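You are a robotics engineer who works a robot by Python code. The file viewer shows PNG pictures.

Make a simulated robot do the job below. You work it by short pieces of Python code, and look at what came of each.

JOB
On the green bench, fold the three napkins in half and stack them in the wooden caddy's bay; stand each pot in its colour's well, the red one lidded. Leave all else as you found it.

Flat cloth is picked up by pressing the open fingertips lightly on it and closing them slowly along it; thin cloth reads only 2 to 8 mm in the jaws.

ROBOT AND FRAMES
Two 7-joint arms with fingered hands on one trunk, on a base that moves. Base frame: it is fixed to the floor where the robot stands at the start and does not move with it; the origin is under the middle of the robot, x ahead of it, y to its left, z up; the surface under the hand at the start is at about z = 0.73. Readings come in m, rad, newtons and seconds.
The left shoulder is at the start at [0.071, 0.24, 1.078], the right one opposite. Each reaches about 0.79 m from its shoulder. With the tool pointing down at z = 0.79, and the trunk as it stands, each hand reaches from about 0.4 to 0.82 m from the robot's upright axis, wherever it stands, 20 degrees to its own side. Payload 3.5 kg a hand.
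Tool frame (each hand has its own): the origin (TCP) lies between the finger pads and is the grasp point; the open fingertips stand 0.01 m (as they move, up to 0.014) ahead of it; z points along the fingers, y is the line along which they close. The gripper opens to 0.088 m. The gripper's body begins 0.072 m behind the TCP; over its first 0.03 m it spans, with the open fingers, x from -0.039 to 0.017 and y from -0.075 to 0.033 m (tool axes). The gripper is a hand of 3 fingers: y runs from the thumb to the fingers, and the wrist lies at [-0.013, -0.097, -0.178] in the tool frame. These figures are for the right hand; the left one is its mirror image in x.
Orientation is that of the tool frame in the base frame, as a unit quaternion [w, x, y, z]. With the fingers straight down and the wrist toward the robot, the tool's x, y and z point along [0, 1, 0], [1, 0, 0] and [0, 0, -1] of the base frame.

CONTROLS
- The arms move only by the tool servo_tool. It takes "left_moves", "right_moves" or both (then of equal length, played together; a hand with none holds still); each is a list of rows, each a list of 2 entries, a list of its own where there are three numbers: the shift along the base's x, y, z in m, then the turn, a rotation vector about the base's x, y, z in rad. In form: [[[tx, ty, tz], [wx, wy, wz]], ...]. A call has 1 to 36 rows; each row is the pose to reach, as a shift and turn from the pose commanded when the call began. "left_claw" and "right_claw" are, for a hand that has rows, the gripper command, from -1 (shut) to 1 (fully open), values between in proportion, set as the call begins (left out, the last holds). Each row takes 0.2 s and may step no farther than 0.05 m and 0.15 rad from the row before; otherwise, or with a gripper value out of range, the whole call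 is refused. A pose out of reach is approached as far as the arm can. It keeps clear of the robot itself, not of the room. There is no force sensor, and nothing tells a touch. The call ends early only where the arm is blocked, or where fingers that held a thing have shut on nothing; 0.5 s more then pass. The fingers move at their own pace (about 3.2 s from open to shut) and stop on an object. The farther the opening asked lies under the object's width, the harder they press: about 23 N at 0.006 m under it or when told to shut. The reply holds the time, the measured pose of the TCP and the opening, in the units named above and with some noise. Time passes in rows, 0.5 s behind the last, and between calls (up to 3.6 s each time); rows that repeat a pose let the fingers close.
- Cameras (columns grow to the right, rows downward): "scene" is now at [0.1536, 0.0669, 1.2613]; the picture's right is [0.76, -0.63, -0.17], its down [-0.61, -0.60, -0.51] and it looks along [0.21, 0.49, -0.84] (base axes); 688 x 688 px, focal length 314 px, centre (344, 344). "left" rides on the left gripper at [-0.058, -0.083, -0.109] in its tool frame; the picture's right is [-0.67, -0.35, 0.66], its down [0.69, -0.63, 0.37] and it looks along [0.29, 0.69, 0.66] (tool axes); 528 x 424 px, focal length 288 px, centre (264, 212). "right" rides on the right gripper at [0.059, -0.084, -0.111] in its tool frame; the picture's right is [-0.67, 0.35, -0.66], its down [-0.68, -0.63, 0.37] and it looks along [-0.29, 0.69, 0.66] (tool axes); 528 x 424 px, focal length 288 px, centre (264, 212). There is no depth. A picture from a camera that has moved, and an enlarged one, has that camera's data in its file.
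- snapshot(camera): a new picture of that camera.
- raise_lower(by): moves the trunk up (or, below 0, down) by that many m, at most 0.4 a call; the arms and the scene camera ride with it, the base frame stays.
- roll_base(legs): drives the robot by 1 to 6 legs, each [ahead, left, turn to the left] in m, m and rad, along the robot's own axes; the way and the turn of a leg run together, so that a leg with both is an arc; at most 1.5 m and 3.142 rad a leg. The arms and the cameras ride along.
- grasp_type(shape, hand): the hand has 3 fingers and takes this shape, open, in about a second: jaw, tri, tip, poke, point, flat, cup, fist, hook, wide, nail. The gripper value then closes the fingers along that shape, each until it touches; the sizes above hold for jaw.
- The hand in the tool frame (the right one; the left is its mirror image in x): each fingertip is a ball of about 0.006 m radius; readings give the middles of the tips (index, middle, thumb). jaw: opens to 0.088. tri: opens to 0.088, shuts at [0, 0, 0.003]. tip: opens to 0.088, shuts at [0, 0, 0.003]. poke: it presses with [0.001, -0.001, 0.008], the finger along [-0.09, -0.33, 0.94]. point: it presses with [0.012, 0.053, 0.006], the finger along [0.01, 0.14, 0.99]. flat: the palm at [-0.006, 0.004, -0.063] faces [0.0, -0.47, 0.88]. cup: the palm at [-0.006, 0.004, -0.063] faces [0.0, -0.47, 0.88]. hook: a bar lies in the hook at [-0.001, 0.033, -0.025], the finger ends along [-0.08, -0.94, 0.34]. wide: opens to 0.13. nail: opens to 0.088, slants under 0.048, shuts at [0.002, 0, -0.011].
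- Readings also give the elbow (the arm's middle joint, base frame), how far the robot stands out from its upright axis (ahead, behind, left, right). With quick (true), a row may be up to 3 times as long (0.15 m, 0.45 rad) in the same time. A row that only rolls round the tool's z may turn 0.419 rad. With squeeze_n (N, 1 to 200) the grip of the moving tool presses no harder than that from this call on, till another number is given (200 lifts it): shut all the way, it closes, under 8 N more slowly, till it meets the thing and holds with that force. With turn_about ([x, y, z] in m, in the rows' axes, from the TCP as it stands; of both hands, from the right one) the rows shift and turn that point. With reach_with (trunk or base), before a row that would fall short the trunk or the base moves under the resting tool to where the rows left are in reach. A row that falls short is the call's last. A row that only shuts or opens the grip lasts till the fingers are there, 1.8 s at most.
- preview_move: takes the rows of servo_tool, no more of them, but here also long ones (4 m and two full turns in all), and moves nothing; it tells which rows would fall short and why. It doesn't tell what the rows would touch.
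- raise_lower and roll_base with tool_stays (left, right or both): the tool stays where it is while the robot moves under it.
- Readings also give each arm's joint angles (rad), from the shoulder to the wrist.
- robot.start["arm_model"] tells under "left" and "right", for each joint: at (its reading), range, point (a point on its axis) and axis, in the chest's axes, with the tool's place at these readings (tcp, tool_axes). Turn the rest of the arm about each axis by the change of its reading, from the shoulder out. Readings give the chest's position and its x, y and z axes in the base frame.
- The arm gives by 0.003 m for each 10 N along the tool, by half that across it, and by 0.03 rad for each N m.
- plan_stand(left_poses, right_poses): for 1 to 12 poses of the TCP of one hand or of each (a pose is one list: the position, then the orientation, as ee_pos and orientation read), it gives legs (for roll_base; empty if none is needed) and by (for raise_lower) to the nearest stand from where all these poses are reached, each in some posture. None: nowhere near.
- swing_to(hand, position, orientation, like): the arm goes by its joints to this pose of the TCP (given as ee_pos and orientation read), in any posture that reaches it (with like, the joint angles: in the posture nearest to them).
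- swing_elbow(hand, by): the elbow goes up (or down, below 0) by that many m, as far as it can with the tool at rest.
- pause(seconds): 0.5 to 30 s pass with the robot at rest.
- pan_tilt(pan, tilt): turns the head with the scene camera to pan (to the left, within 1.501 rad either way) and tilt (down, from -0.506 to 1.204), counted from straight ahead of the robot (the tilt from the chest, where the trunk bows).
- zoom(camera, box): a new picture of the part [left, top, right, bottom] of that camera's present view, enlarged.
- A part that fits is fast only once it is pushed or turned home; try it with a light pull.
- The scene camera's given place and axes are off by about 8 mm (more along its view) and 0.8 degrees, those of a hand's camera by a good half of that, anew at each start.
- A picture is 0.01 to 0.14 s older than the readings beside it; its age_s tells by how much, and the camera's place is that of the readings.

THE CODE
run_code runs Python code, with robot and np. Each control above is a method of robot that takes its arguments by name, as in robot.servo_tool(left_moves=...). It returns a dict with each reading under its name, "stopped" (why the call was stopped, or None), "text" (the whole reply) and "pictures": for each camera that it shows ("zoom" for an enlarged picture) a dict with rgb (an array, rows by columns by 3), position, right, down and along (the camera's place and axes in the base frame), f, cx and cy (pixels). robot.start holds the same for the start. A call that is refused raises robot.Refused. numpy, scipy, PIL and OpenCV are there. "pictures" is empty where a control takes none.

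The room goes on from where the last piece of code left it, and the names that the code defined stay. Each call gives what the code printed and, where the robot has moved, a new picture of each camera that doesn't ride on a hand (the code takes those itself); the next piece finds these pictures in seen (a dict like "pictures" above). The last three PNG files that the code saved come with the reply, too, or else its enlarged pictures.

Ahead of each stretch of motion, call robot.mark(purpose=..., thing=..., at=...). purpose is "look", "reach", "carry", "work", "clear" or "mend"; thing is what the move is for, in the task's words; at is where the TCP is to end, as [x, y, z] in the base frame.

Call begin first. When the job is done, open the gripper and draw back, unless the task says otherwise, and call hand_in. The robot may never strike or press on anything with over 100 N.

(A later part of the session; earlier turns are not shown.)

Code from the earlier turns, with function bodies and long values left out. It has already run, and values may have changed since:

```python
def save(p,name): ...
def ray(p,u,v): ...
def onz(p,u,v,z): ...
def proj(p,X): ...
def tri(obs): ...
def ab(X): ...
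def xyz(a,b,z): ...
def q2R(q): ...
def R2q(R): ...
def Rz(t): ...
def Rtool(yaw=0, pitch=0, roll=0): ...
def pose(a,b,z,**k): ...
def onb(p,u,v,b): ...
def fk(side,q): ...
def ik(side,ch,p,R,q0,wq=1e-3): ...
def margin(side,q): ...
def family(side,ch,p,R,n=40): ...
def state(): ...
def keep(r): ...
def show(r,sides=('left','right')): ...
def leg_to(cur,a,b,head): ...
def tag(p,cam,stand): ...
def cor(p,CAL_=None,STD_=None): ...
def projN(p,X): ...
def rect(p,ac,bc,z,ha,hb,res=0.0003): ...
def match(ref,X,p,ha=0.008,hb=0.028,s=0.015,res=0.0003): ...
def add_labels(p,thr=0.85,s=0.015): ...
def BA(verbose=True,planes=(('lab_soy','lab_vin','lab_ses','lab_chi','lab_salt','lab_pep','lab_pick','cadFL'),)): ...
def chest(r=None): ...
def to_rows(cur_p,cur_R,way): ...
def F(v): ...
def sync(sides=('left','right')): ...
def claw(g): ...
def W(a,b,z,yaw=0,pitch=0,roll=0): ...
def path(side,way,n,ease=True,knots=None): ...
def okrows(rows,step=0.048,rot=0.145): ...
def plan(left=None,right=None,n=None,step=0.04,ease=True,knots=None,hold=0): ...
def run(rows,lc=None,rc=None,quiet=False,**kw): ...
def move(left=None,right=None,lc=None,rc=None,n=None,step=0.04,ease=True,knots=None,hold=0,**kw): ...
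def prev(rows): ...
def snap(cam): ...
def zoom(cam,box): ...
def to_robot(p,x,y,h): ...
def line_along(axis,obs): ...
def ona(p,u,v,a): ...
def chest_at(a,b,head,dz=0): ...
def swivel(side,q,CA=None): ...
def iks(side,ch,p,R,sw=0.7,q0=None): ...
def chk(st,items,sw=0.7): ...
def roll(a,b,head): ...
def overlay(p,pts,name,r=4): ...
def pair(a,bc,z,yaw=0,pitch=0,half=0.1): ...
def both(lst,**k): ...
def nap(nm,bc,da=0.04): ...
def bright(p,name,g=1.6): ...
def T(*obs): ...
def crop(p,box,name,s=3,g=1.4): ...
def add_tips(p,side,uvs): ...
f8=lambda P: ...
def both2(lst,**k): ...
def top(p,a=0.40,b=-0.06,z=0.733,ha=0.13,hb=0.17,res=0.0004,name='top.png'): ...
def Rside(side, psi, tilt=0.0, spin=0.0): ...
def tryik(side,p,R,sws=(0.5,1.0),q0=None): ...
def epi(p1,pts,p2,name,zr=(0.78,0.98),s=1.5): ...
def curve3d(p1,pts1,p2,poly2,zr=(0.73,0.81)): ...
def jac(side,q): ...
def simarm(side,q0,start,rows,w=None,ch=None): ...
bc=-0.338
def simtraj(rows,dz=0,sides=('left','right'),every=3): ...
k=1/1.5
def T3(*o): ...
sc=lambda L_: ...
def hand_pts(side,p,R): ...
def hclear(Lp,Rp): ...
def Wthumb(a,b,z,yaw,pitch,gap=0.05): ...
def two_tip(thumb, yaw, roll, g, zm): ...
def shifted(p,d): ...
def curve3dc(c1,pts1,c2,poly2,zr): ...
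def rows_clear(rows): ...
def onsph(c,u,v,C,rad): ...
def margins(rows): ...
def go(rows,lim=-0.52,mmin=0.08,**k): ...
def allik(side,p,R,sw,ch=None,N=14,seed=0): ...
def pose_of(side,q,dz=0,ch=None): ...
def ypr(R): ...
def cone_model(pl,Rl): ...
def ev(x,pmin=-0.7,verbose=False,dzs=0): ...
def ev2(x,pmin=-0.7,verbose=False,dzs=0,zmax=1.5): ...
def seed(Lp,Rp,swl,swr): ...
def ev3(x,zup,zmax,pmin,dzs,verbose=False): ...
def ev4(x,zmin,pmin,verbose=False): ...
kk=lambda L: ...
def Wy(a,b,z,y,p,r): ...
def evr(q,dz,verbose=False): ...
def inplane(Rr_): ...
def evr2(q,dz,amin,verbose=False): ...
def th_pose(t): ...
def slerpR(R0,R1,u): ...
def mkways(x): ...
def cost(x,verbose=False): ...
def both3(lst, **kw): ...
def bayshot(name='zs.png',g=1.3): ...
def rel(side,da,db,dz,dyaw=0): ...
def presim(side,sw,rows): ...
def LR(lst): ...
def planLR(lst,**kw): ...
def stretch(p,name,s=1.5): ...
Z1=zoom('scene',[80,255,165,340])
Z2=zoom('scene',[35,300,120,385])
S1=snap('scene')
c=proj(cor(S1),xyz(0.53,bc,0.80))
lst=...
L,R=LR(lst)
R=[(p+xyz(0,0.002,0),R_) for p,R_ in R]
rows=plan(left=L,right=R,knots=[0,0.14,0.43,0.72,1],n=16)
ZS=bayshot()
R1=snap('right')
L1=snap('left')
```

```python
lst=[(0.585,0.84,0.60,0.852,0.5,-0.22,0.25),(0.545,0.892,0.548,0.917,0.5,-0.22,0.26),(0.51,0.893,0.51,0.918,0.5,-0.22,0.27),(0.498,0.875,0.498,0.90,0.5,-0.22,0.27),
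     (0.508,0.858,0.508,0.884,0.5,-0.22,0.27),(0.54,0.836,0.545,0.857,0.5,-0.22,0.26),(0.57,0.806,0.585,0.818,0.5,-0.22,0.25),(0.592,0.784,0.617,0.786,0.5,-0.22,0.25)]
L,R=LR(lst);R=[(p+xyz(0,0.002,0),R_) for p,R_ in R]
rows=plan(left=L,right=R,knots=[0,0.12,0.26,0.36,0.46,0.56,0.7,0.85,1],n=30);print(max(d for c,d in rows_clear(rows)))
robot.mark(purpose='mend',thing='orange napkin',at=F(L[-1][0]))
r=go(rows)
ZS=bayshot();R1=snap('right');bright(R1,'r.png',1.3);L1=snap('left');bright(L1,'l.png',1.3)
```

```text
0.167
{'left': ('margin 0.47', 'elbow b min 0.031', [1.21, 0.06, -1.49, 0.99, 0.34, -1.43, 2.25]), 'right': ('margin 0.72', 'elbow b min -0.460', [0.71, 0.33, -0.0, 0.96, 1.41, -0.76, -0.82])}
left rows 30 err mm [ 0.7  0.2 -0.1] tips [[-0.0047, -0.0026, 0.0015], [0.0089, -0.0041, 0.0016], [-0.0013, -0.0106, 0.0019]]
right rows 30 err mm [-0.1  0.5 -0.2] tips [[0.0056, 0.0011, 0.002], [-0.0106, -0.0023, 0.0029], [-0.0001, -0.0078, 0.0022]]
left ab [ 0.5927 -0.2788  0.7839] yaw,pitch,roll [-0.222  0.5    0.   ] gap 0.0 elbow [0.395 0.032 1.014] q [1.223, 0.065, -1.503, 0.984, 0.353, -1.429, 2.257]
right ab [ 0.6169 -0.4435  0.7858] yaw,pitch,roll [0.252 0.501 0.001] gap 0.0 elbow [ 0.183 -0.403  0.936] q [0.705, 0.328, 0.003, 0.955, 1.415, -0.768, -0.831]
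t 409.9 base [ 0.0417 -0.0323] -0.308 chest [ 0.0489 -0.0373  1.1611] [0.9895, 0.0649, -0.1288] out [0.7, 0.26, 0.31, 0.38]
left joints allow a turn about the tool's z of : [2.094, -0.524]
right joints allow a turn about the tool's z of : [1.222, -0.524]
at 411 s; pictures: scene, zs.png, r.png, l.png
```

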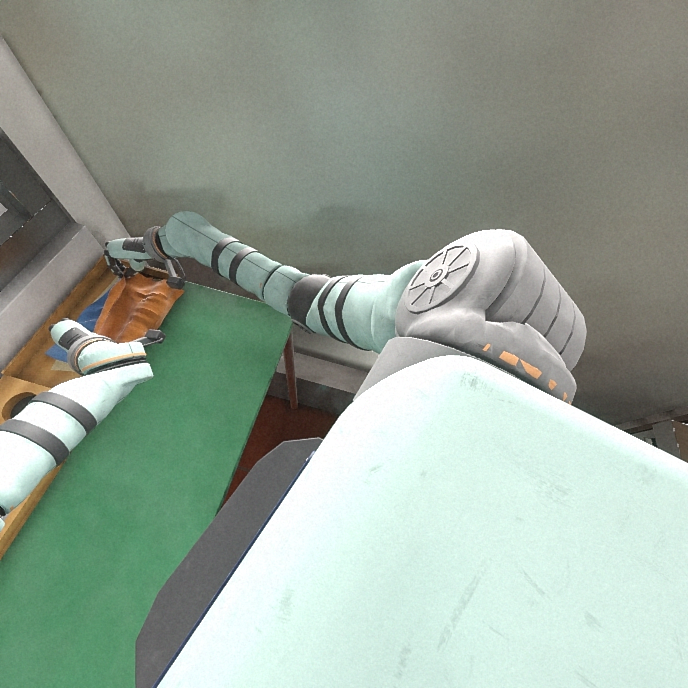

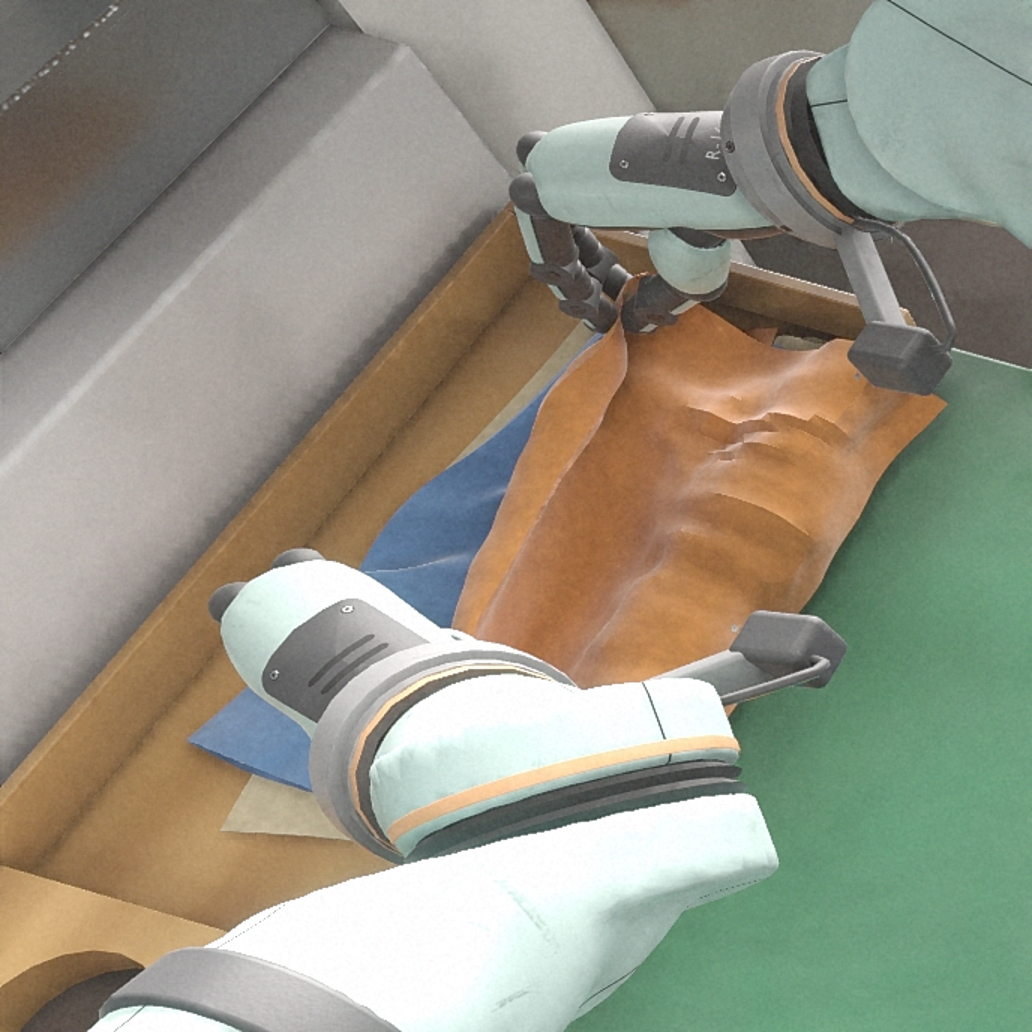

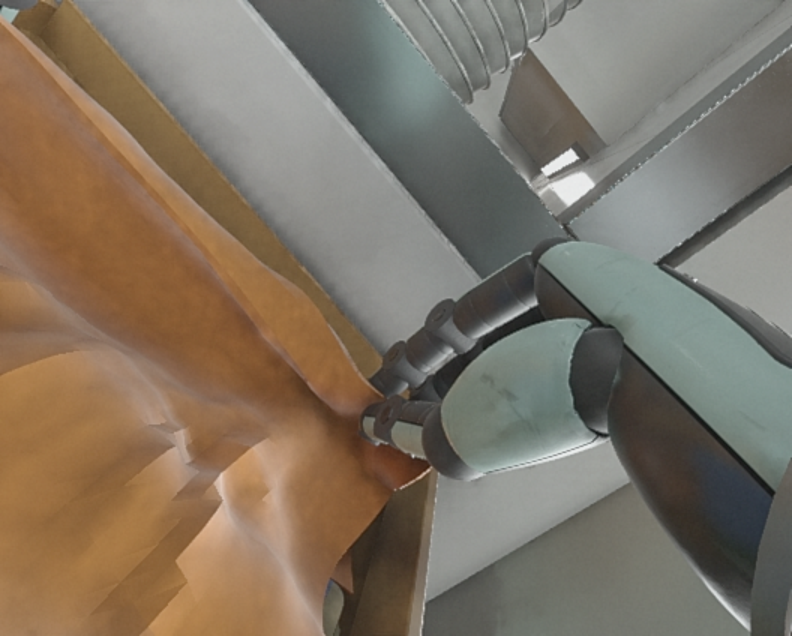

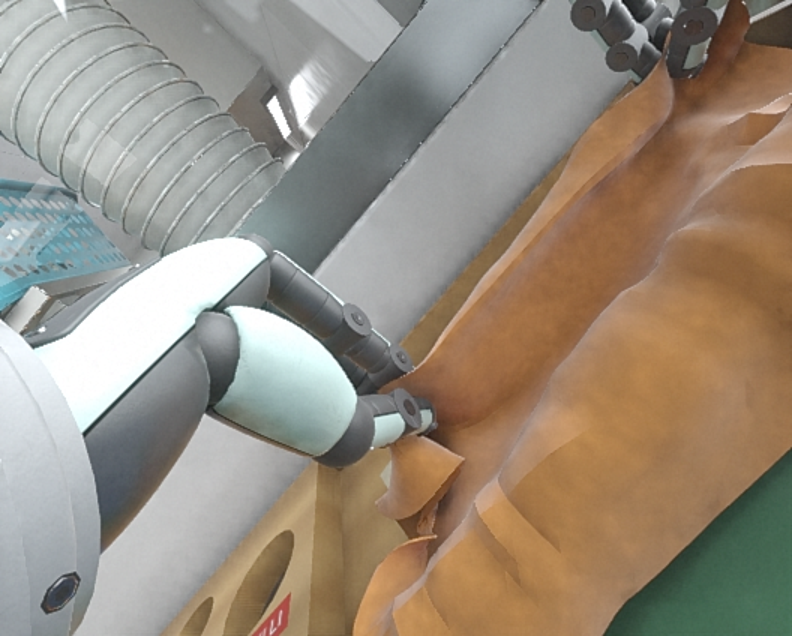

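```python
for z in (0.745,0.755,0.762):
    print(z,'rc',np.round(ab(onz(cor(ZS),947*k,404*k,z)),3),'mid',np.round(ab(onz(cor(ZS),850*k,530*k,z)),3),np.round(ab(onz(cor(ZS),800*k,610*k,z)),3),'L',np.round(ab(onz(cor(L1),612*k,618*k,z)),3),np.round(ab(onz(cor(L1),790*k,450*k,z)),3))
curve3d(L1,kk([(612,618),(680,553),(790,450)]),ZS,kk([(947,404),(890,465),(850,530),(800,610),(730,712),(680,790)]),zr=(0.73,0.78))
ZLa=zoom('left',[220,270,420,424]);bright(ZLa,'zl.png',1.3)
```

```text
0.745 rc [ 0.509 -0.466  0.745] mid [ 0.513 -0.399  0.745] [ 0.512 -0.361  0.745] L [ 0.512 -0.286  0.745] [ 0.511 -0.335  0.745]
0.755 rc [ 0.502 -0.46   0.755] mid [ 0.506 -0.395  0.755] [ 0.505 -0.357  0.755] L [ 0.505 -0.288  0.755] [ 0.504 -0.332  0.755]
0.762 rc [ 0.498 -0.456  0.762] mid [ 0.502 -0.392  0.762] [ 0.5   -0.355  0.762] L [ 0.5   -0.29   0.762] [ 0.499 -0.331  0.762]
(408, 412) [ 0.5069 -0.2873  0.752 ] 0.2
(453, 369) [ 0.5193 -0.3047  0.734 ] 0.1
(527, 300) [ 0.5212 -0.339   0.73  ] 1.5
at 411 s; pictures: zl.png
```

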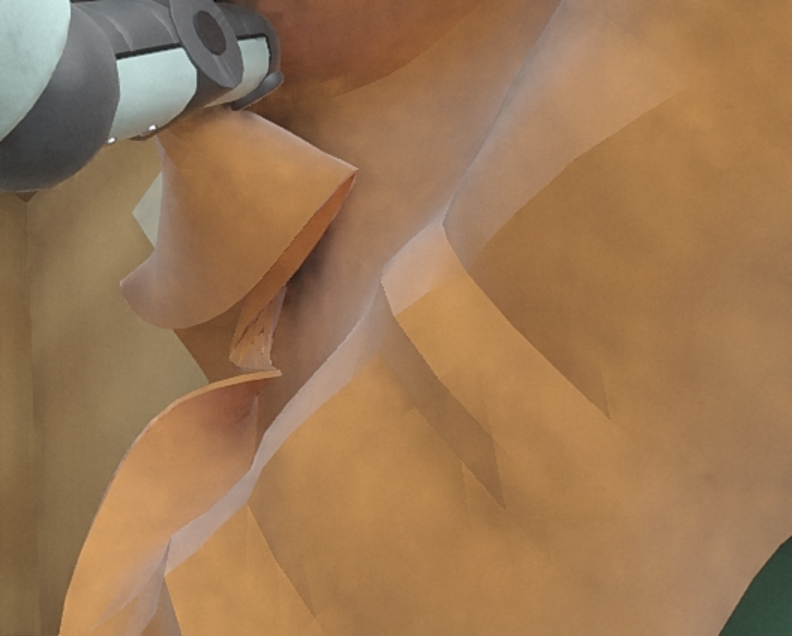

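```python
robot.mark(purpose='reach',thing='orange napkin corners',at=F(xyz(0.465,-0.245,0.79)))
L=[rel('left',0.002,0,0.004),W(0.585,-0.275,0.815,-0.22,0.52),W(0.52,-0.255,0.825,-0.22,0.65),W(0.465,-0.24,0.795,-0.22,0.8)]
R=[rel('right',0.002,0,0.004),W(0.607,-0.444,0.817,0.25,0.52),W(0.53,-0.448,0.827,0.22,0.65),W(0.465,-0.452,0.795,0.2,0.8)]
rows=plan(left=L,right=R,knots=[0,0.25,0.48,0.76,1],n=18);simtraj(rows,every=3)
r=go(rows,lc=claw(0.034),rc=claw(0.034))
if r is not None:
    ZS=bayshot();R1=snap('right');bright(R1,'r.png',1.3);L1=snap('left');bright(L1,'l.png',1.3)
```

```text
left 0 [ 0.593 -0.279  0.784] [ 1.22  0.06 -1.5   0.98  0.35 -1.43  2.26] [0.395 0.03  1.014] m 0.47
left 3 [ 0.594 -0.279  0.786] [ 1.23  0.07 -1.5   0.98  0.36 -1.43  2.25] [0.396 0.03  1.015] m 0.47
left 6 [ 0.592 -0.278  0.8  ] [ 1.23  0.1  -1.48  1.06  0.38 -1.48  2.25] [0.402 0.037 1.019] m 0.5
left 9 [ 0.571 -0.27   0.82 ] [ 1.2   0.15 -1.45  1.24  0.37 -1.65  2.29] [0.407 0.053 1.014] m 0.55
left 12 [ 0.517 -0.254  0.825] [ 1.08  0.16 -1.46  1.43  0.28 -1.92  2.41] [0.393 0.07  0.984] m 0.56
left 15 [ 0.481 -0.244  0.808] [ 0.98  0.12 -1.53  1.44  0.16 -2.05  2.51] [0.37  0.074 0.957] m 0.49
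left 17 [ 0.465 -0.24   0.795] [ 0.94  0.09 -1.57  1.41  0.1  -2.09  2.57] [0.357 0.074 0.945] m 0.44
right 0 [ 0.618 -0.444  0.786] [ 0.71  0.33  0.    0.95  1.41 -0.77 -0.82] [ 0.183 -0.406  0.935] m 0.73
right 3 [ 0.619 -0.444  0.788] [ 0.71  0.33 -0.    0.95  1.4  -0.77 -0.82] [ 0.185 -0.406  0.936] m 0.73
right 6 [ 0.616 -0.444  0.802] [ 0.69  0.35 -0.01  1.03  1.37 -0.79 -0.73] [ 0.178 -0.41   0.934] m 0.75
right 9 [ 0.59  -0.445  0.822] [ 0.58  0.37 -0.    1.24  1.35 -0.82 -0.62] [ 0.145 -0.416  0.918] m 0.78
right 12 [ 0.527 -0.448  0.827] [ 0.34  0.38  0.06  1.51  1.43 -0.77 -0.68] [ 0.074 -0.41   0.89 ] m 0.79
right 15 [ 0.484 -0.451  0.809] [ 0.19  0.34  0.12  1.57  1.65 -0.74 -0.97] [ 0.031 -0.39   0.875] m 0.74
right 17 [ 0.465 -0.452  0.795] [ 0.14  0.29  0.17  1.55  1.8  -0.77 -1.15] [ 0.018 -0.374  0.869] m 0.69
{'left': ('margin 0.44', 'elbow b min 0.030', [0.94, 0.09, -1.57, 1.41, 0.1, -2.09, 2.57]), 'right': ('margin 0.69', 'elbow b min -0.416', [0.14, 0.29, 0.17, 1.55, 1.8, -0.77, -1.15])}
left rows 18 err mm [-0.8  0.3  0.1] tips [[-0.0051, 0.0227, 0.0044], [0.0088, 0.0227, 0.0039], [0.0006, -0.0241, 0.0035]]
right rows 18 err mm [-0.3  0.  -0.1] tips [[0.0051, 0.0229, 0.0037], [-0.0085, 0.0225, 0.0033], [-0.0002, -0.024, 0.0035]]
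left ab [ 0.4642 -0.2397  0.7951] yaw,pitch,roll [-0.223  0.802  0.003] gap 0.0326 elbow [0.356 0.077 0.944] q [0.93, 0.086, -1.56, 1.405, 0.086, -2.084, 2.555]
right ab [ 0.4647 -0.452   0.7949] yaw,pitch,roll [ 0.198  0.802 -0.003] gap 0.0334 elbow [ 0.018 -0.372  0.87 ] q [0.14, 0.291, 0.168, 1.545, 1.81, -0.756, -1.168]
t 415.6 base [ 0.0417 -0.0323] -0.308 chest [ 0.0472 -0.037   1.1612] [0.9897, 0.065, -0.1272] out [0.57, 0.26, 0.3, 0.43]
left joints allow a turn about the tool's z of : [2.094, -0.698]
right joints allow a turn about the tool's z of : [0.873, -6.283]
at 416 s; pictures: scene, zs.png, r.png, l.png
```

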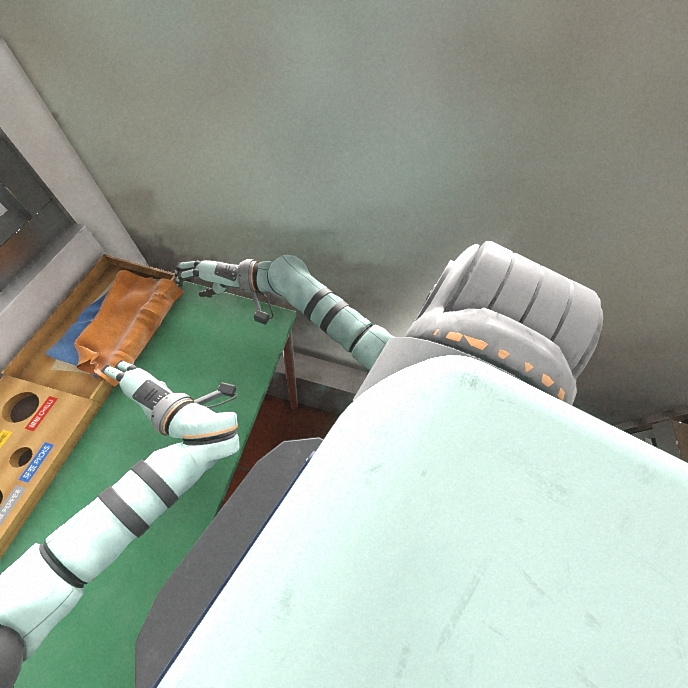

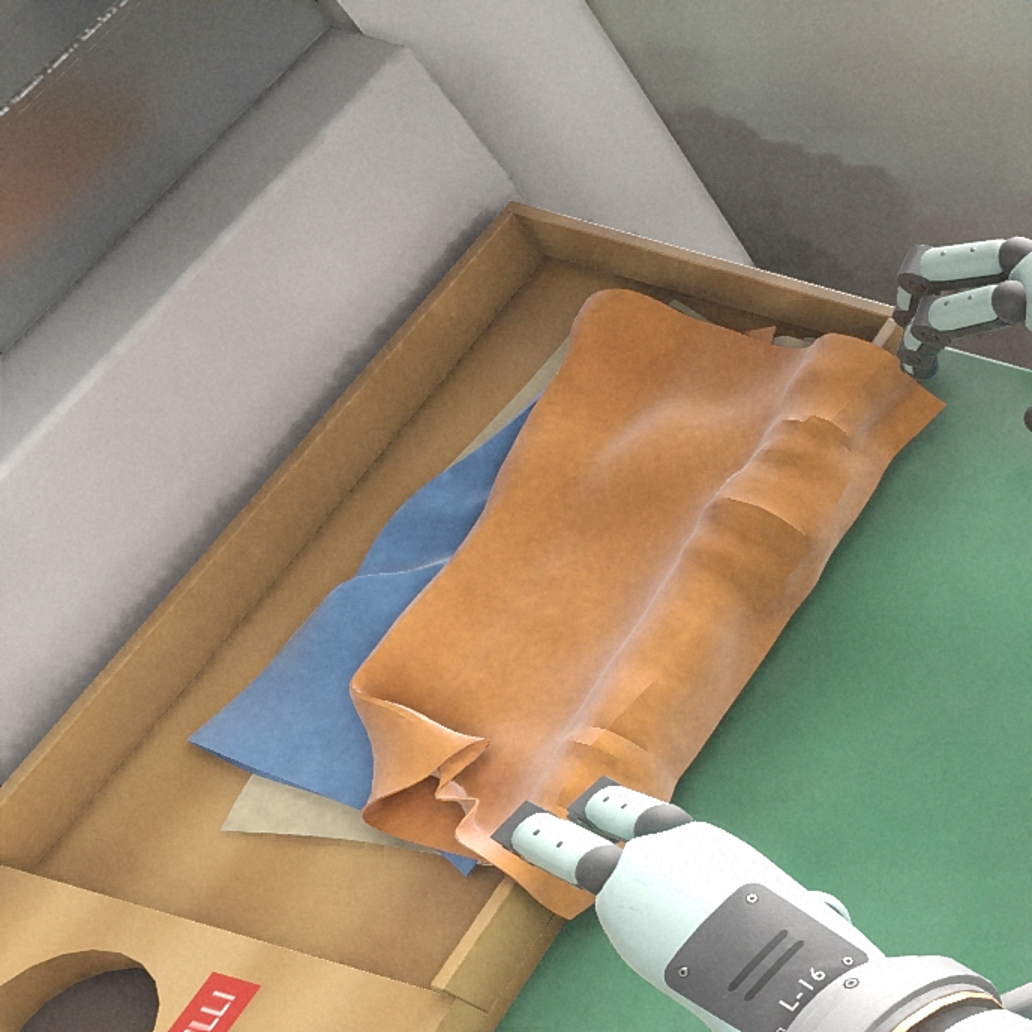

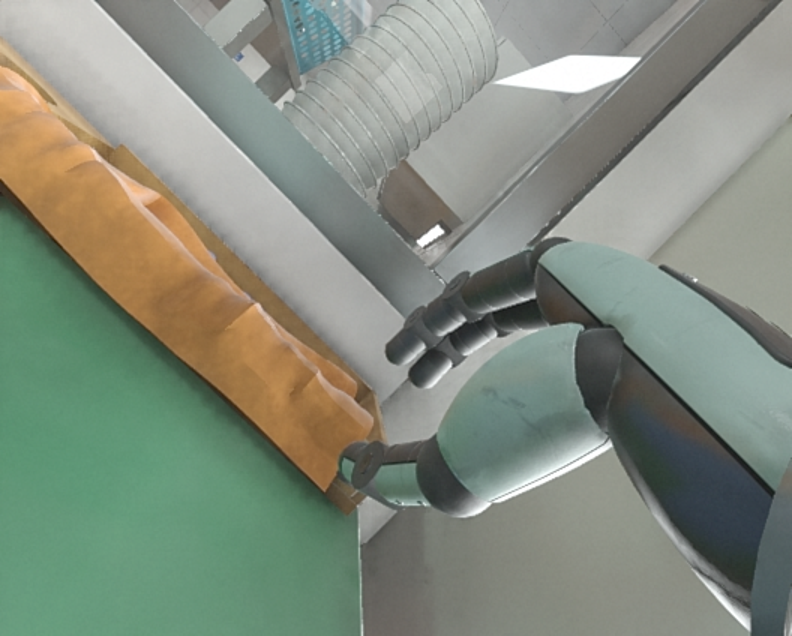

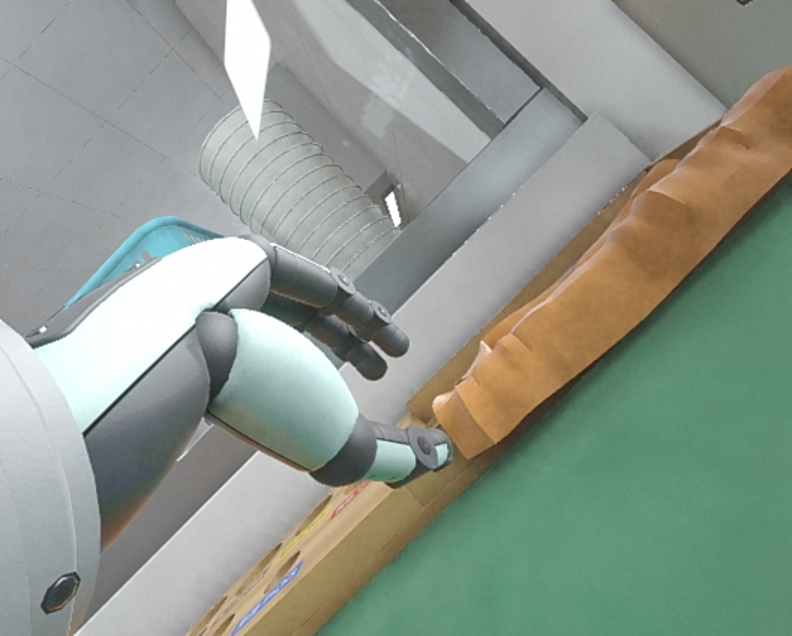

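```python
ZRa=zoom('right',[170,250,270,350]);ZLa=zoom('left',[270,230,370,330]);bright(ZRa,'zr.png',1.4);bright(ZLa,'zl.png',1.4)
print('right corner');CR=T3((ZS,946,405),(R1,325,492))
print('left corner');CL=T3((ZS,570,920),(L1,467,458))
print('right hem');curve3d(ZS,kk([(925,428),(900,455),(880,482),(850,530)]),R1,kk([(325,492),(290,458),(255,425),(225,392),(180,355)]),zr=(0.73,0.79))
print('left side edge');curve3d(ZS,kk([(540,898),(515,878),(480,855),(457,835)]),L1,kk([(467,458),(450,437),(438,417),(432,405),(440,396)]),zr=(0.73,0.79))
print('left hem');curve3d(ZS,kk([(590,903)]),L1,kk([(467,458),(495,443),(530,415)]),zr=(0.73,0.79))
```

```text
right corner
[ 0.5132 -0.4699  0.7381] 0.9
left corner
[ 0.5192 -0.2289  0.7427] 0.2
right hem
(617, 285) [ 0.5152 -0.4561  0.738 ] 0.4
(600, 303) [ 0.5186 -0.4416  0.7365] 0.1
(587, 321) [ 0.5196 -0.4275  0.736 ] 0.3
(567, 353) [ 0.517  -0.4023  0.7385] 0.4
left side edge
(360, 599) [ 0.5225 -0.2303  0.7575] 0.1
(343, 585) [ 0.5269 -0.2323  0.7675] 0.2
(320, 570) [ 0.5398 -0.2355  0.7705] 0.3
(305, 557) [ 0.5516 -0.2397  0.7695] 3.3
left hem
(393, 602) [ 0.5177 -0.2365  0.741 ] 0.3
at 416 s; pictures: zr.png, zl.png
```

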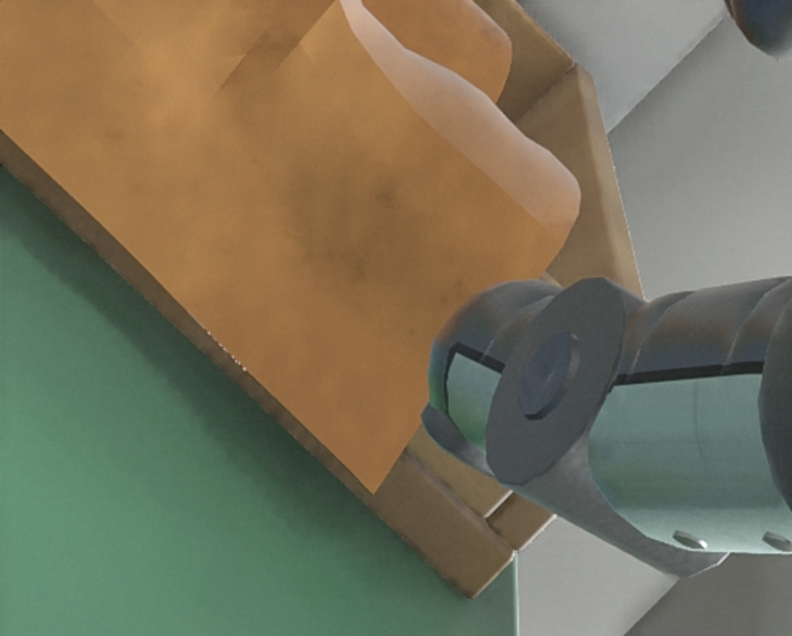

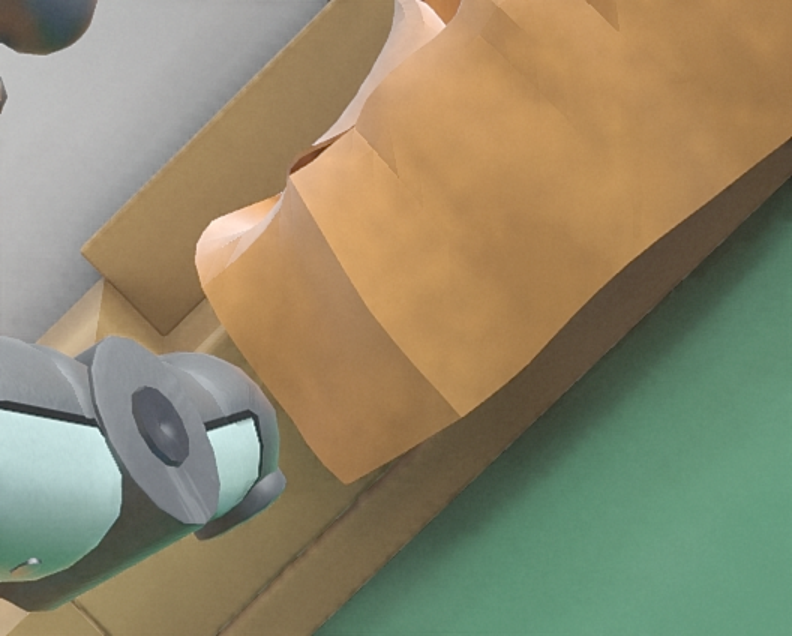

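```python
def Wf(a,b,z,yaw,pitch,gap):
    # pose whose finger balls (mid of index and middle) stand at a,b,z
    R_=Rtool(yaw,pitch);return (xyz(a,b,z)-R_@np.array([0,gap/2+0.0065,0.003]),R_)
g=0.042
L=[Wf(0.505,-0.245,0.795,-0.15,0.6,g),Wf(0.520,-0.245,0.774,-0.15,0.5,g),Wf(0.527,-0.245,0.7662,-0.15,0.48,g),Wf(0.539,-0.245,0.7655,-0.15,0.48,g)]
R=[Wf(0.505,-0.454,0.795,0.15,0.6,g),Wf(0.520,-0.454,0.774,0.15,0.5,g),Wf(0.527,-0.454,0.7662,0.15,0.48,g),Wf(0.541,-0.454,0.7655,0.15,0.48,g)]
rows=plan(left=L,right=R,knots=[0,0.3,0.55,0.72,1],n=14)
print('thumb z',ab(L[-1][0]+L[-1][1]@np.array([0,-g/2-0.007,0.003])))
robot.mark(purpose='reach',thing='orange napkin corners',at=F(L[-1][0]))
r=go(rows,lc=claw(g),rc=claw(g))
ZRa=zoom('right',[170,220,300,350]);ZLa=zoom('left',[230,210,360,340]);bright(ZRa,'zr.png',1.4);bright(ZLa,'zl.png',1.4);ZS=bayshot()
```

```text
thumb z [ 0.4903 -0.2376  0.7399]
{'left': ('margin 0.46', 'elbow b min 0.066', [1.02, 0.1, -1.45, 1.27, 0.33, -1.79, 2.39]), 'right': ('margin 0.72', 'elbow b min -0.401', [0.35, 0.35, 0.03, 1.38, 1.24, -0.76, -0.6])}
left rows 14 err mm [-5.9 -0.4  3.4] tips [[-0.0059, 0.0263, 0.003], [0.0089, 0.0235, 0.0033], [0.0, -0.0267, 0.0034]]
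right rows 14 err mm [-3.7  0.6  3. ] tips [[0.0052, 0.0262, 0.0029], [-0.0092, 0.0244, 0.0031], [-0.0006, -0.0282, 0.0031]]
left ab [ 0.5076 -0.2415  0.7589] yaw,pitch,roll [-0.148  0.487 -0.002] gap 0.0387 elbow [0.377 0.067 0.967] q [1.026, 0.101, -1.468, 1.271, 0.342, -1.808, 2.417]
right ab [ 0.5118 -0.4572  0.7585] yaw,pitch,roll [ 0.147  0.49  -0.001] gap 0.0405 elbow [ 0.076 -0.401  0.888] q [0.342, 0.363, 0.019, 1.386, 1.248, -0.737, -0.606]
t 418.8 base [ 0.0415 -0.0324] -0.308 chest [ 0.0429 -0.0363  1.161 ] [0.9902, 0.0649, -0.1235] out [0.62, 0.26, 0.3, 0.4]
left joints allow a turn about the tool's z of : [2.967, -0.698]
right joints allow a turn about the tool's z of : [0.698, -6.283]
at 419 s; pictures: scene, zr.png, zl.png, zs.png
```

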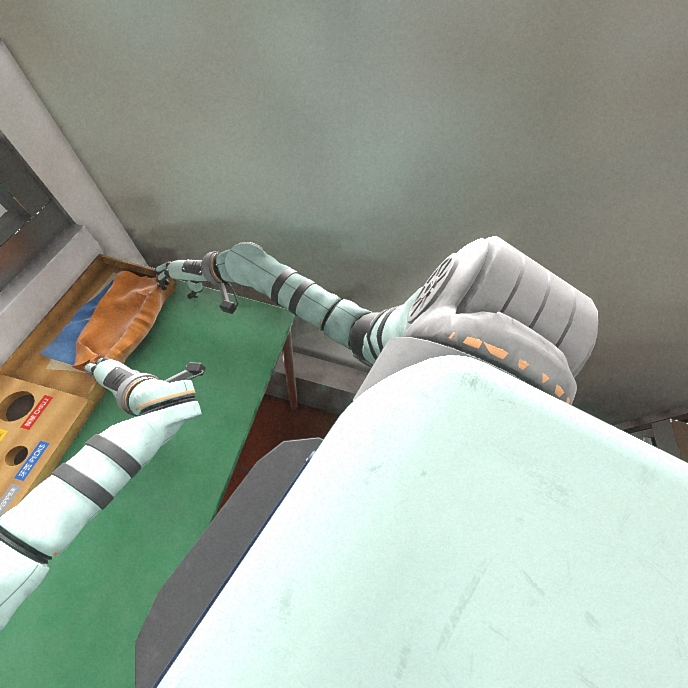

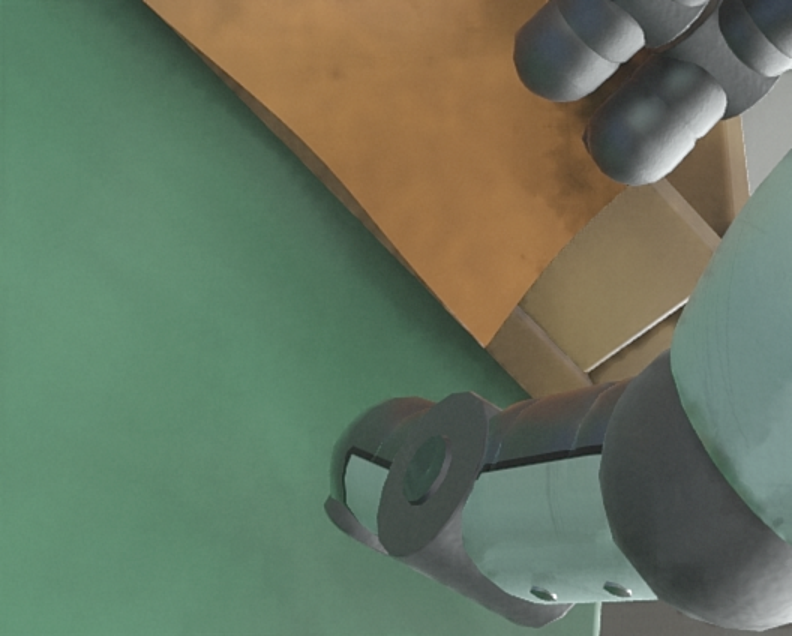

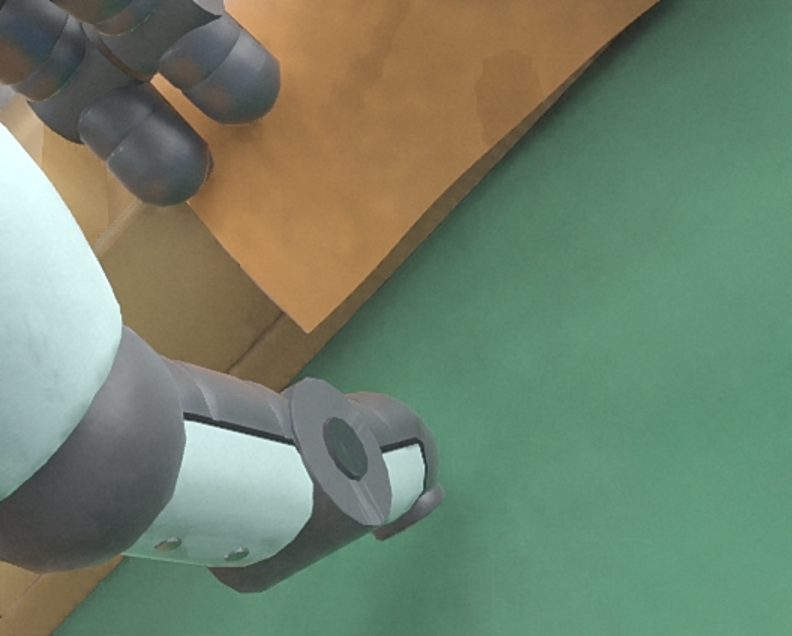

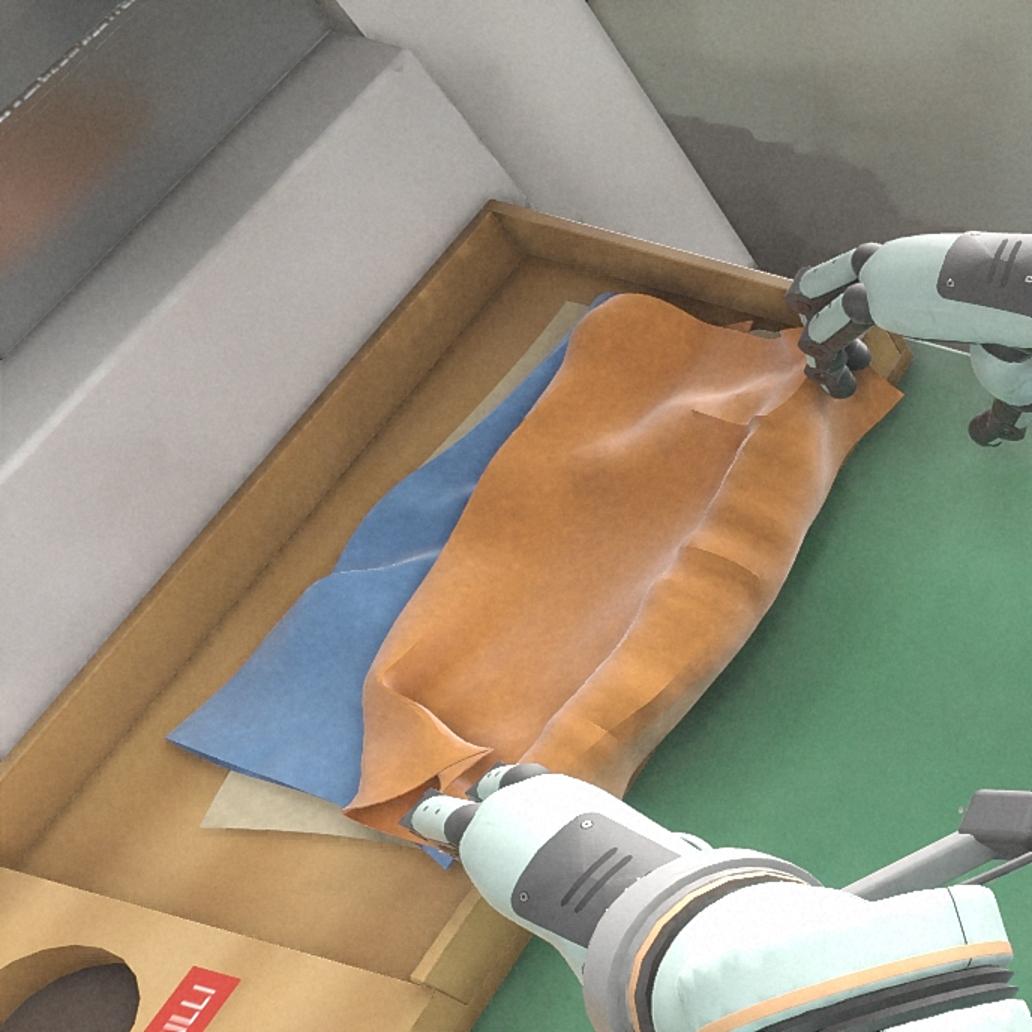

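```python
print('right corner');CR=T3((ZS,904,394),(ZRa,485,347))
print('wall corner top (inner near-right?)');
for nm,(u,v) in dict(farR=(493,203),nearL=(413,980)).items():
    print(nm,[np.round(ab(onz(cor(ZS),u*k,v*k,z)),4) for z in (0.76,0.765)])
# wall outer top edge in the right camera, and plinth edge
for nm,(u,v) in dict(top1=(655,183),top2=(712,253),bot1=(520,303),bot2=(587,371),pl=(487,349),pl2=(527,397)).items():
    print(nm,[np.round(ab(ona(cor(ZRa),u*k,v*k,a_)),4) for a_ in (0.533,0.537)])
print('bench line',ab(onz(cor(ZRa),487*k,349*k,0.7295)),ab(onz(cor(ZRa),527*k,397*k,0.7295)),ab(onz(cor(ZLa),290*k,385*k,0.7295)),ab(onz(cor(ZLa),60*k,628*k,0.7295)))
for nm,(u,v) in dict(top1=(135,203),top2=(100,245),corner=(308,333)).items():
    print('L',nm,[np.round(ab(ona(cor(ZLa),u*k,v*k,a_)),4) for a_ in (0.515,0.525,0.533,0.537)])
for s in ('left','right'):
    r=state();p=np.array(r[s+'_ee_pos']);R_=q2R(r[s+'_orientation']);print(s,[np.round(ab(p+R_@np.array(t)),4) for t in r[s+'_fingertips']])
```

```text
right corner
[ 0.5351 -0.4723  0.7333] 3.7
wall corner top (inner near-right?)
farR [array([ 0.7155, -0.4883,  0.76  ]), array([ 0.7102, -0.4852,  0.765 ])]
nearL [array([ 0.5408, -0.1929,  0.76  ]), array([ 0.537 , -0.1924,  0.765 ])]
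top1 [array([ 0.533 , -0.4683,  0.7663]), array([ 0.537 , -0.4697,  0.765 ])]
top2 [array([ 0.533 , -0.4798,  0.7657]), array([ 0.537 , -0.4815,  0.7644])]
bot1 [array([ 0.533 , -0.4704,  0.7424]), array([ 0.537 , -0.4718,  0.7405])]
bot2 [array([ 0.533 , -0.4829,  0.7428]), array([ 0.537 , -0.4846,  0.7409])]
pl [array([ 0.533 , -0.4727,  0.7347]), array([ 0.537 , -0.4742,  0.7326])]
pl2 [array([ 0.533 , -0.481 ,  0.7341]), array([ 0.537 , -0.4828,  0.732 ])]
bench line [ 0.5429 -0.4764  0.7295] [ 0.5418 -0.4848  0.7295] [ 0.5343 -0.2202  0.7295] [ 0.5328 -0.1709  0.7295]
L top1 [array([ 0.515 , -0.2336,  0.77  ]), array([ 0.525 , -0.2303,  0.7669]), array([ 0.533 , -0.2277,  0.7644]), array([ 0.537 , -0.2264,  0.7632])]
L top2 [array([ 0.515 , -0.2269,  0.7696]), array([ 0.525 , -0.2232,  0.7665]), array([ 0.533 , -0.2202,  0.764 ]), array([ 0.537 , -0.2187,  0.7628])]
L corner [array([ 0.515 , -0.234 ,  0.7424]), array([ 0.525 , -0.2307,  0.7376]), array([ 0.533 , -0.2282,  0.7337]), array([ 0.537 , -0.2269,  0.7317])]
left [array([ 0.5311, -0.251 ,  0.7686]), array([ 0.531, -0.236,  0.767]), array([ 0.4858, -0.2383,  0.7434])]
right [array([ 0.5353, -0.4485,  0.7683]), array([ 0.5359, -0.463 ,  0.7673]), array([ 0.4888, -0.4612,  0.7425])]
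at 419 s; pictures: none, as the robot has not moved
```

```python
L=[Wf(0.5355,-0.245,0.7695,-0.15,0.5,g),Wf(0.538,-0.245,0.7712,-0.15,0.52,g),Wf(0.5435,-0.245,0.7712,-0.15,0.55,g)]
R=[Wf(0.540,-0.455,0.7695,0.15,0.5,g),Wf(0.544,-0.455,0.7712,0.15,0.52,g),Wf(0.550,-0.455,0.7712,0.15,0.55,g)]
rows=plan(left=L,right=R,knots=[0,0.33,0.6,1],n=8)
robot.mark(purpose='mend',thing='orange napkin corners',at=F(L[-1][0]))
r=go(rows)
def tips(s):
    r=state();p=np.array(r[s+'_ee_pos']);R_=q2R(r[s+'_orientation']);return [np.round(ab(p+R_@np.array(t)),4) for t in r[s+'_fingertips']]
print(tips('left'),tips('right'))
ZRa=zoom('right',[170,220,300,350]);ZLa=zoom('left',[230,210,360,340]);bright(ZRa,'zr.png',1.4);bright(ZLa,'zl.png',1.4);ZS=bayshot()
```

```text
{'left': ('margin 0.50', 'elbow b min 0.063', [1.03, 0.1, -1.49, 1.25, 0.3, -1.82, 2.45]), 'right': ('margin 0.76', 'elbow b min -0.405', [0.36, 0.36, 0.03, 1.34, 1.34, -0.69, -0.73])}
left rows 8 err mm [-0.1  0.5  0. ] tips [[-0.0051, 0.0275, 0.004], [0.0093, 0.027, 0.004], [0.0, -0.0267, 0.0034]]
right rows 8 err mm [-0.5  1.1 -0.1] tips [[0.0047, 0.0268, 0.0028], [-0.0093, 0.0272, 0.0043], [-0.0006, -0.0282, 0.0031]]
left ab [ 0.5187 -0.2407  0.7594] yaw,pitch,roll [-0.15   0.55   0.001] gap 0.042 elbow [0.374 0.066 0.966] q [1.025, 0.096, -1.487, 1.246, 0.283, -1.815, 2.445]
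right ab [ 0.5248 -0.4577  0.7593] yaw,pitch,roll [0.152 0.549 0.   ] gap 0.0427 elbow [ 0.083 -0.396  0.887] q [0.356, 0.339, 0.044, 1.344, 1.347, -0.7, -0.75]
t 421.5 base [ 0.0417 -0.0323] -0.308 chest [ 0.0481 -0.0371  1.1607] [0.9896, 0.0649, -0.1283] out [0.63, 0.26, 0.3, 0.41]
left joints allow a turn about the tool's z of : [2.967, -0.698]
right joints allow a turn about the tool's z of : [0.698, -6.283]
[array([ 0.5431, -0.2496,  0.7704]), array([ 0.5449, -0.2353,  0.7701]), array([ 0.4979, -0.2376,  0.7425])] [array([ 0.5481, -0.4493,  0.7709]), array([ 0.5513, -0.463 ,  0.7698]), array([ 0.5027, -0.4617,  0.7419])]
at 422 s; pictures: scene, zr.png, zl.png, zs.png
```

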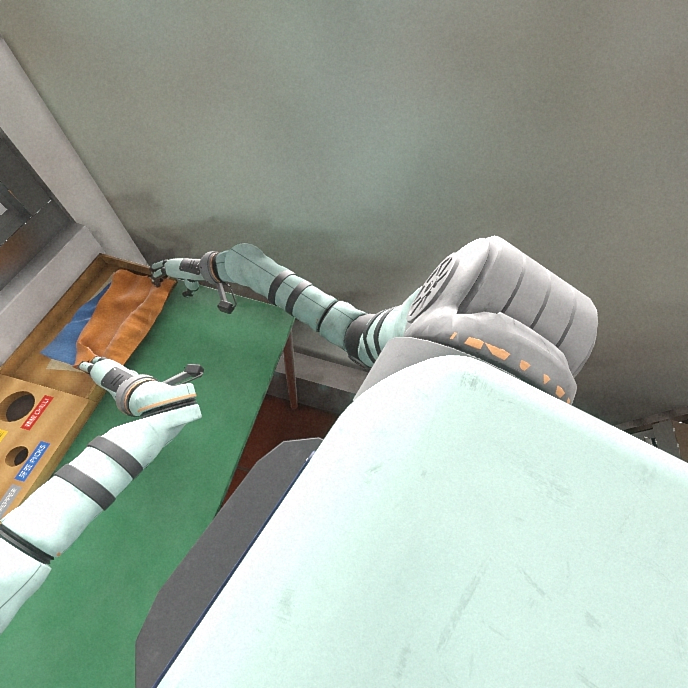

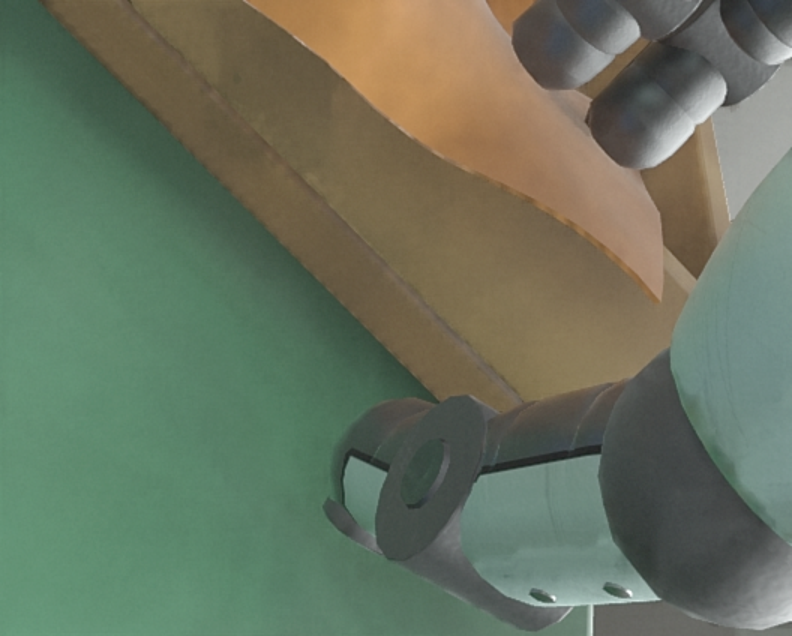

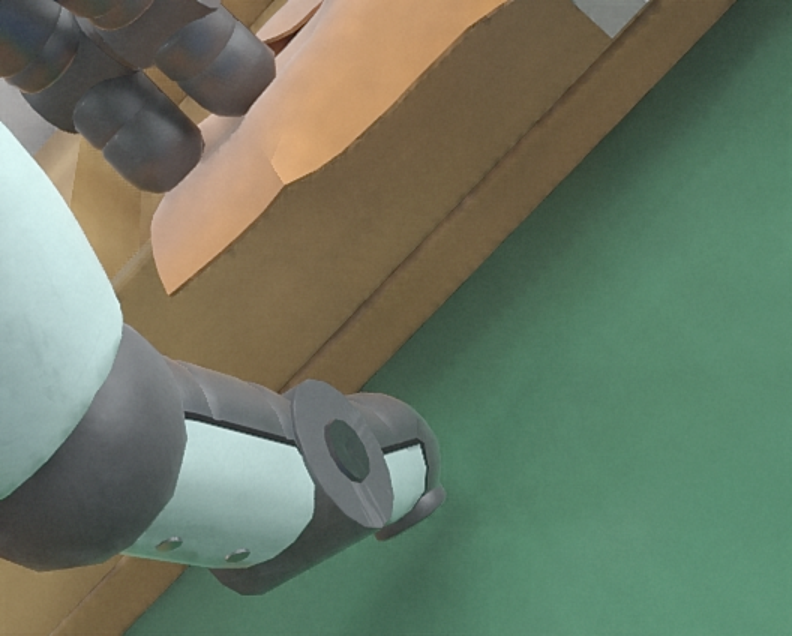

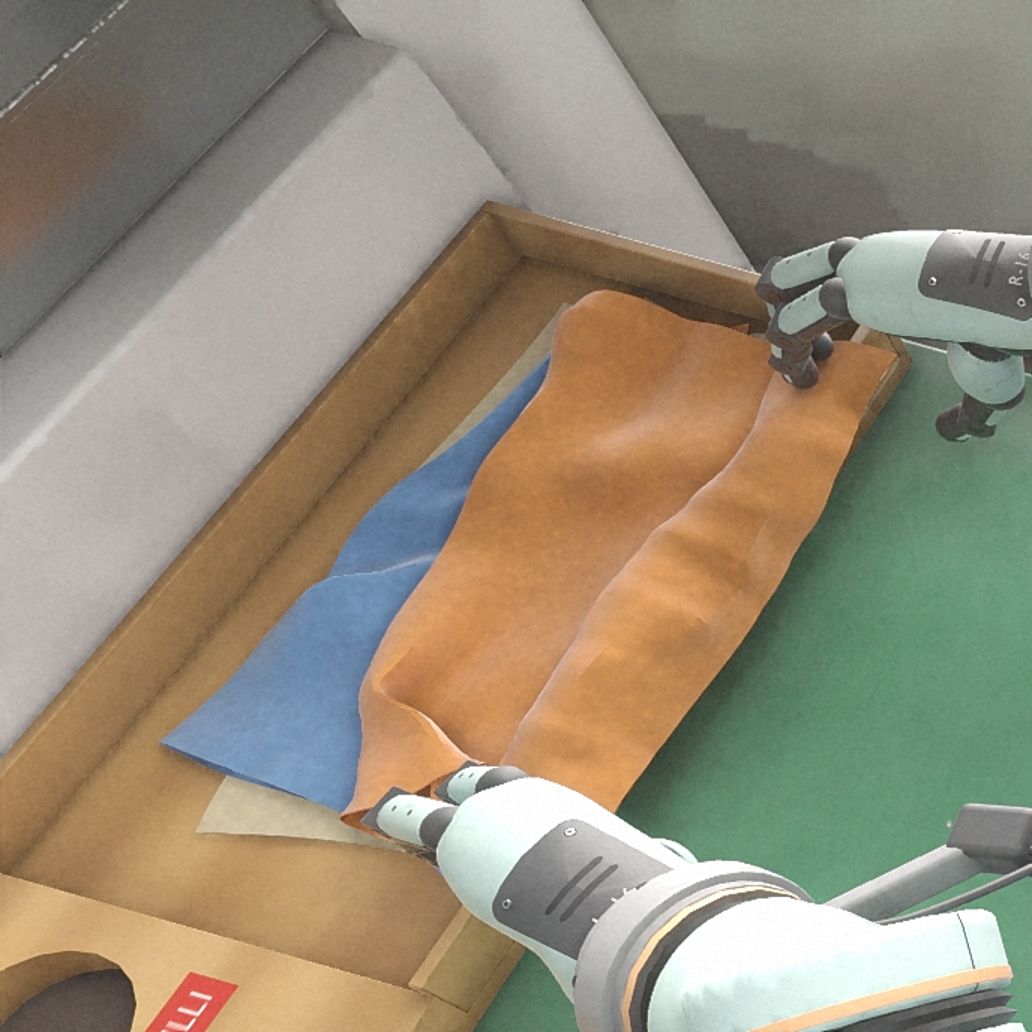

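```python
print('right corner');CR=T3((ZS,895,351),(ZRa,660,302))
curve3d(ZS,kk([(885,378),(870,402),(852,440),(838,472)]),ZRa,kk([(660,302),(600,242),(520,195),(440,155),(380,112),(330,65),(250,5)]),zr=(0.74,0.79))
for nm,(u,v) in dict(corner=(170,295),kink=(283,185),h=(380,122),h2=(470,28)).items():
    print('L',nm,[np.round(ab(ona(cor(ZLa),u*k,v*k,a_)),4) for a_ in (0.512,0.517,0.522,0.527)])
print('bench line',ab(onz(cor(ZRa),437*k,397*k,0.7295)),ab(onz(cor(ZRa),45*k,5*k,0.7295)),ab(onz(cor(ZLa),365*k,387*k,0.7295)),ab(onz(cor(ZLa),728*k,5*k,0.7295)))
```

```text
right corner
[ 0.5278 -0.4739  0.7641] 0.7
(590, 252) [ 0.5247 -0.4605  0.764 ] 0.9
(580, 268) [ 0.5273 -0.4505  0.7595] 0.9
(568, 293) [ 0.5268 -0.4337  0.756 ] 1.0
(559, 315) [ 0.5253 -0.4195  0.754 ] 3.3
L corner [array([ 0.512 , -0.2314,  0.7642]), array([ 0.517 , -0.2296,  0.7627]), array([ 0.522 , -0.2278,  0.7611]), array([ 0.527 , -0.226 ,  0.7595])]
L kink [array([ 0.512 , -0.249 ,  0.7636]), array([ 0.517 , -0.2478,  0.762 ]), array([ 0.522 , -0.2466,  0.7604]), array([ 0.527 , -0.2455,  0.7588])]
L h [array([ 0.512 , -0.2611,  0.7606]), array([ 0.517 , -0.2603,  0.7589]), array([ 0.522 , -0.2596,  0.7572]), array([ 0.527 , -0.2588,  0.7555])]
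L h2 [array([ 0.512 , -0.2749,  0.7606]), array([ 0.517 , -0.2746,  0.7589]), array([ 0.522 , -0.2744,  0.7572]), array([ 0.527 , -0.2741,  0.7555])]
bench line [ 0.5425 -0.4721  0.7295] [ 0.5408 -0.4043  0.7295] [ 0.5346 -0.2302  0.7295] [ 0.538  -0.2972  0.7295]
at 422 s; pictures: none, as the robot has not moved
```

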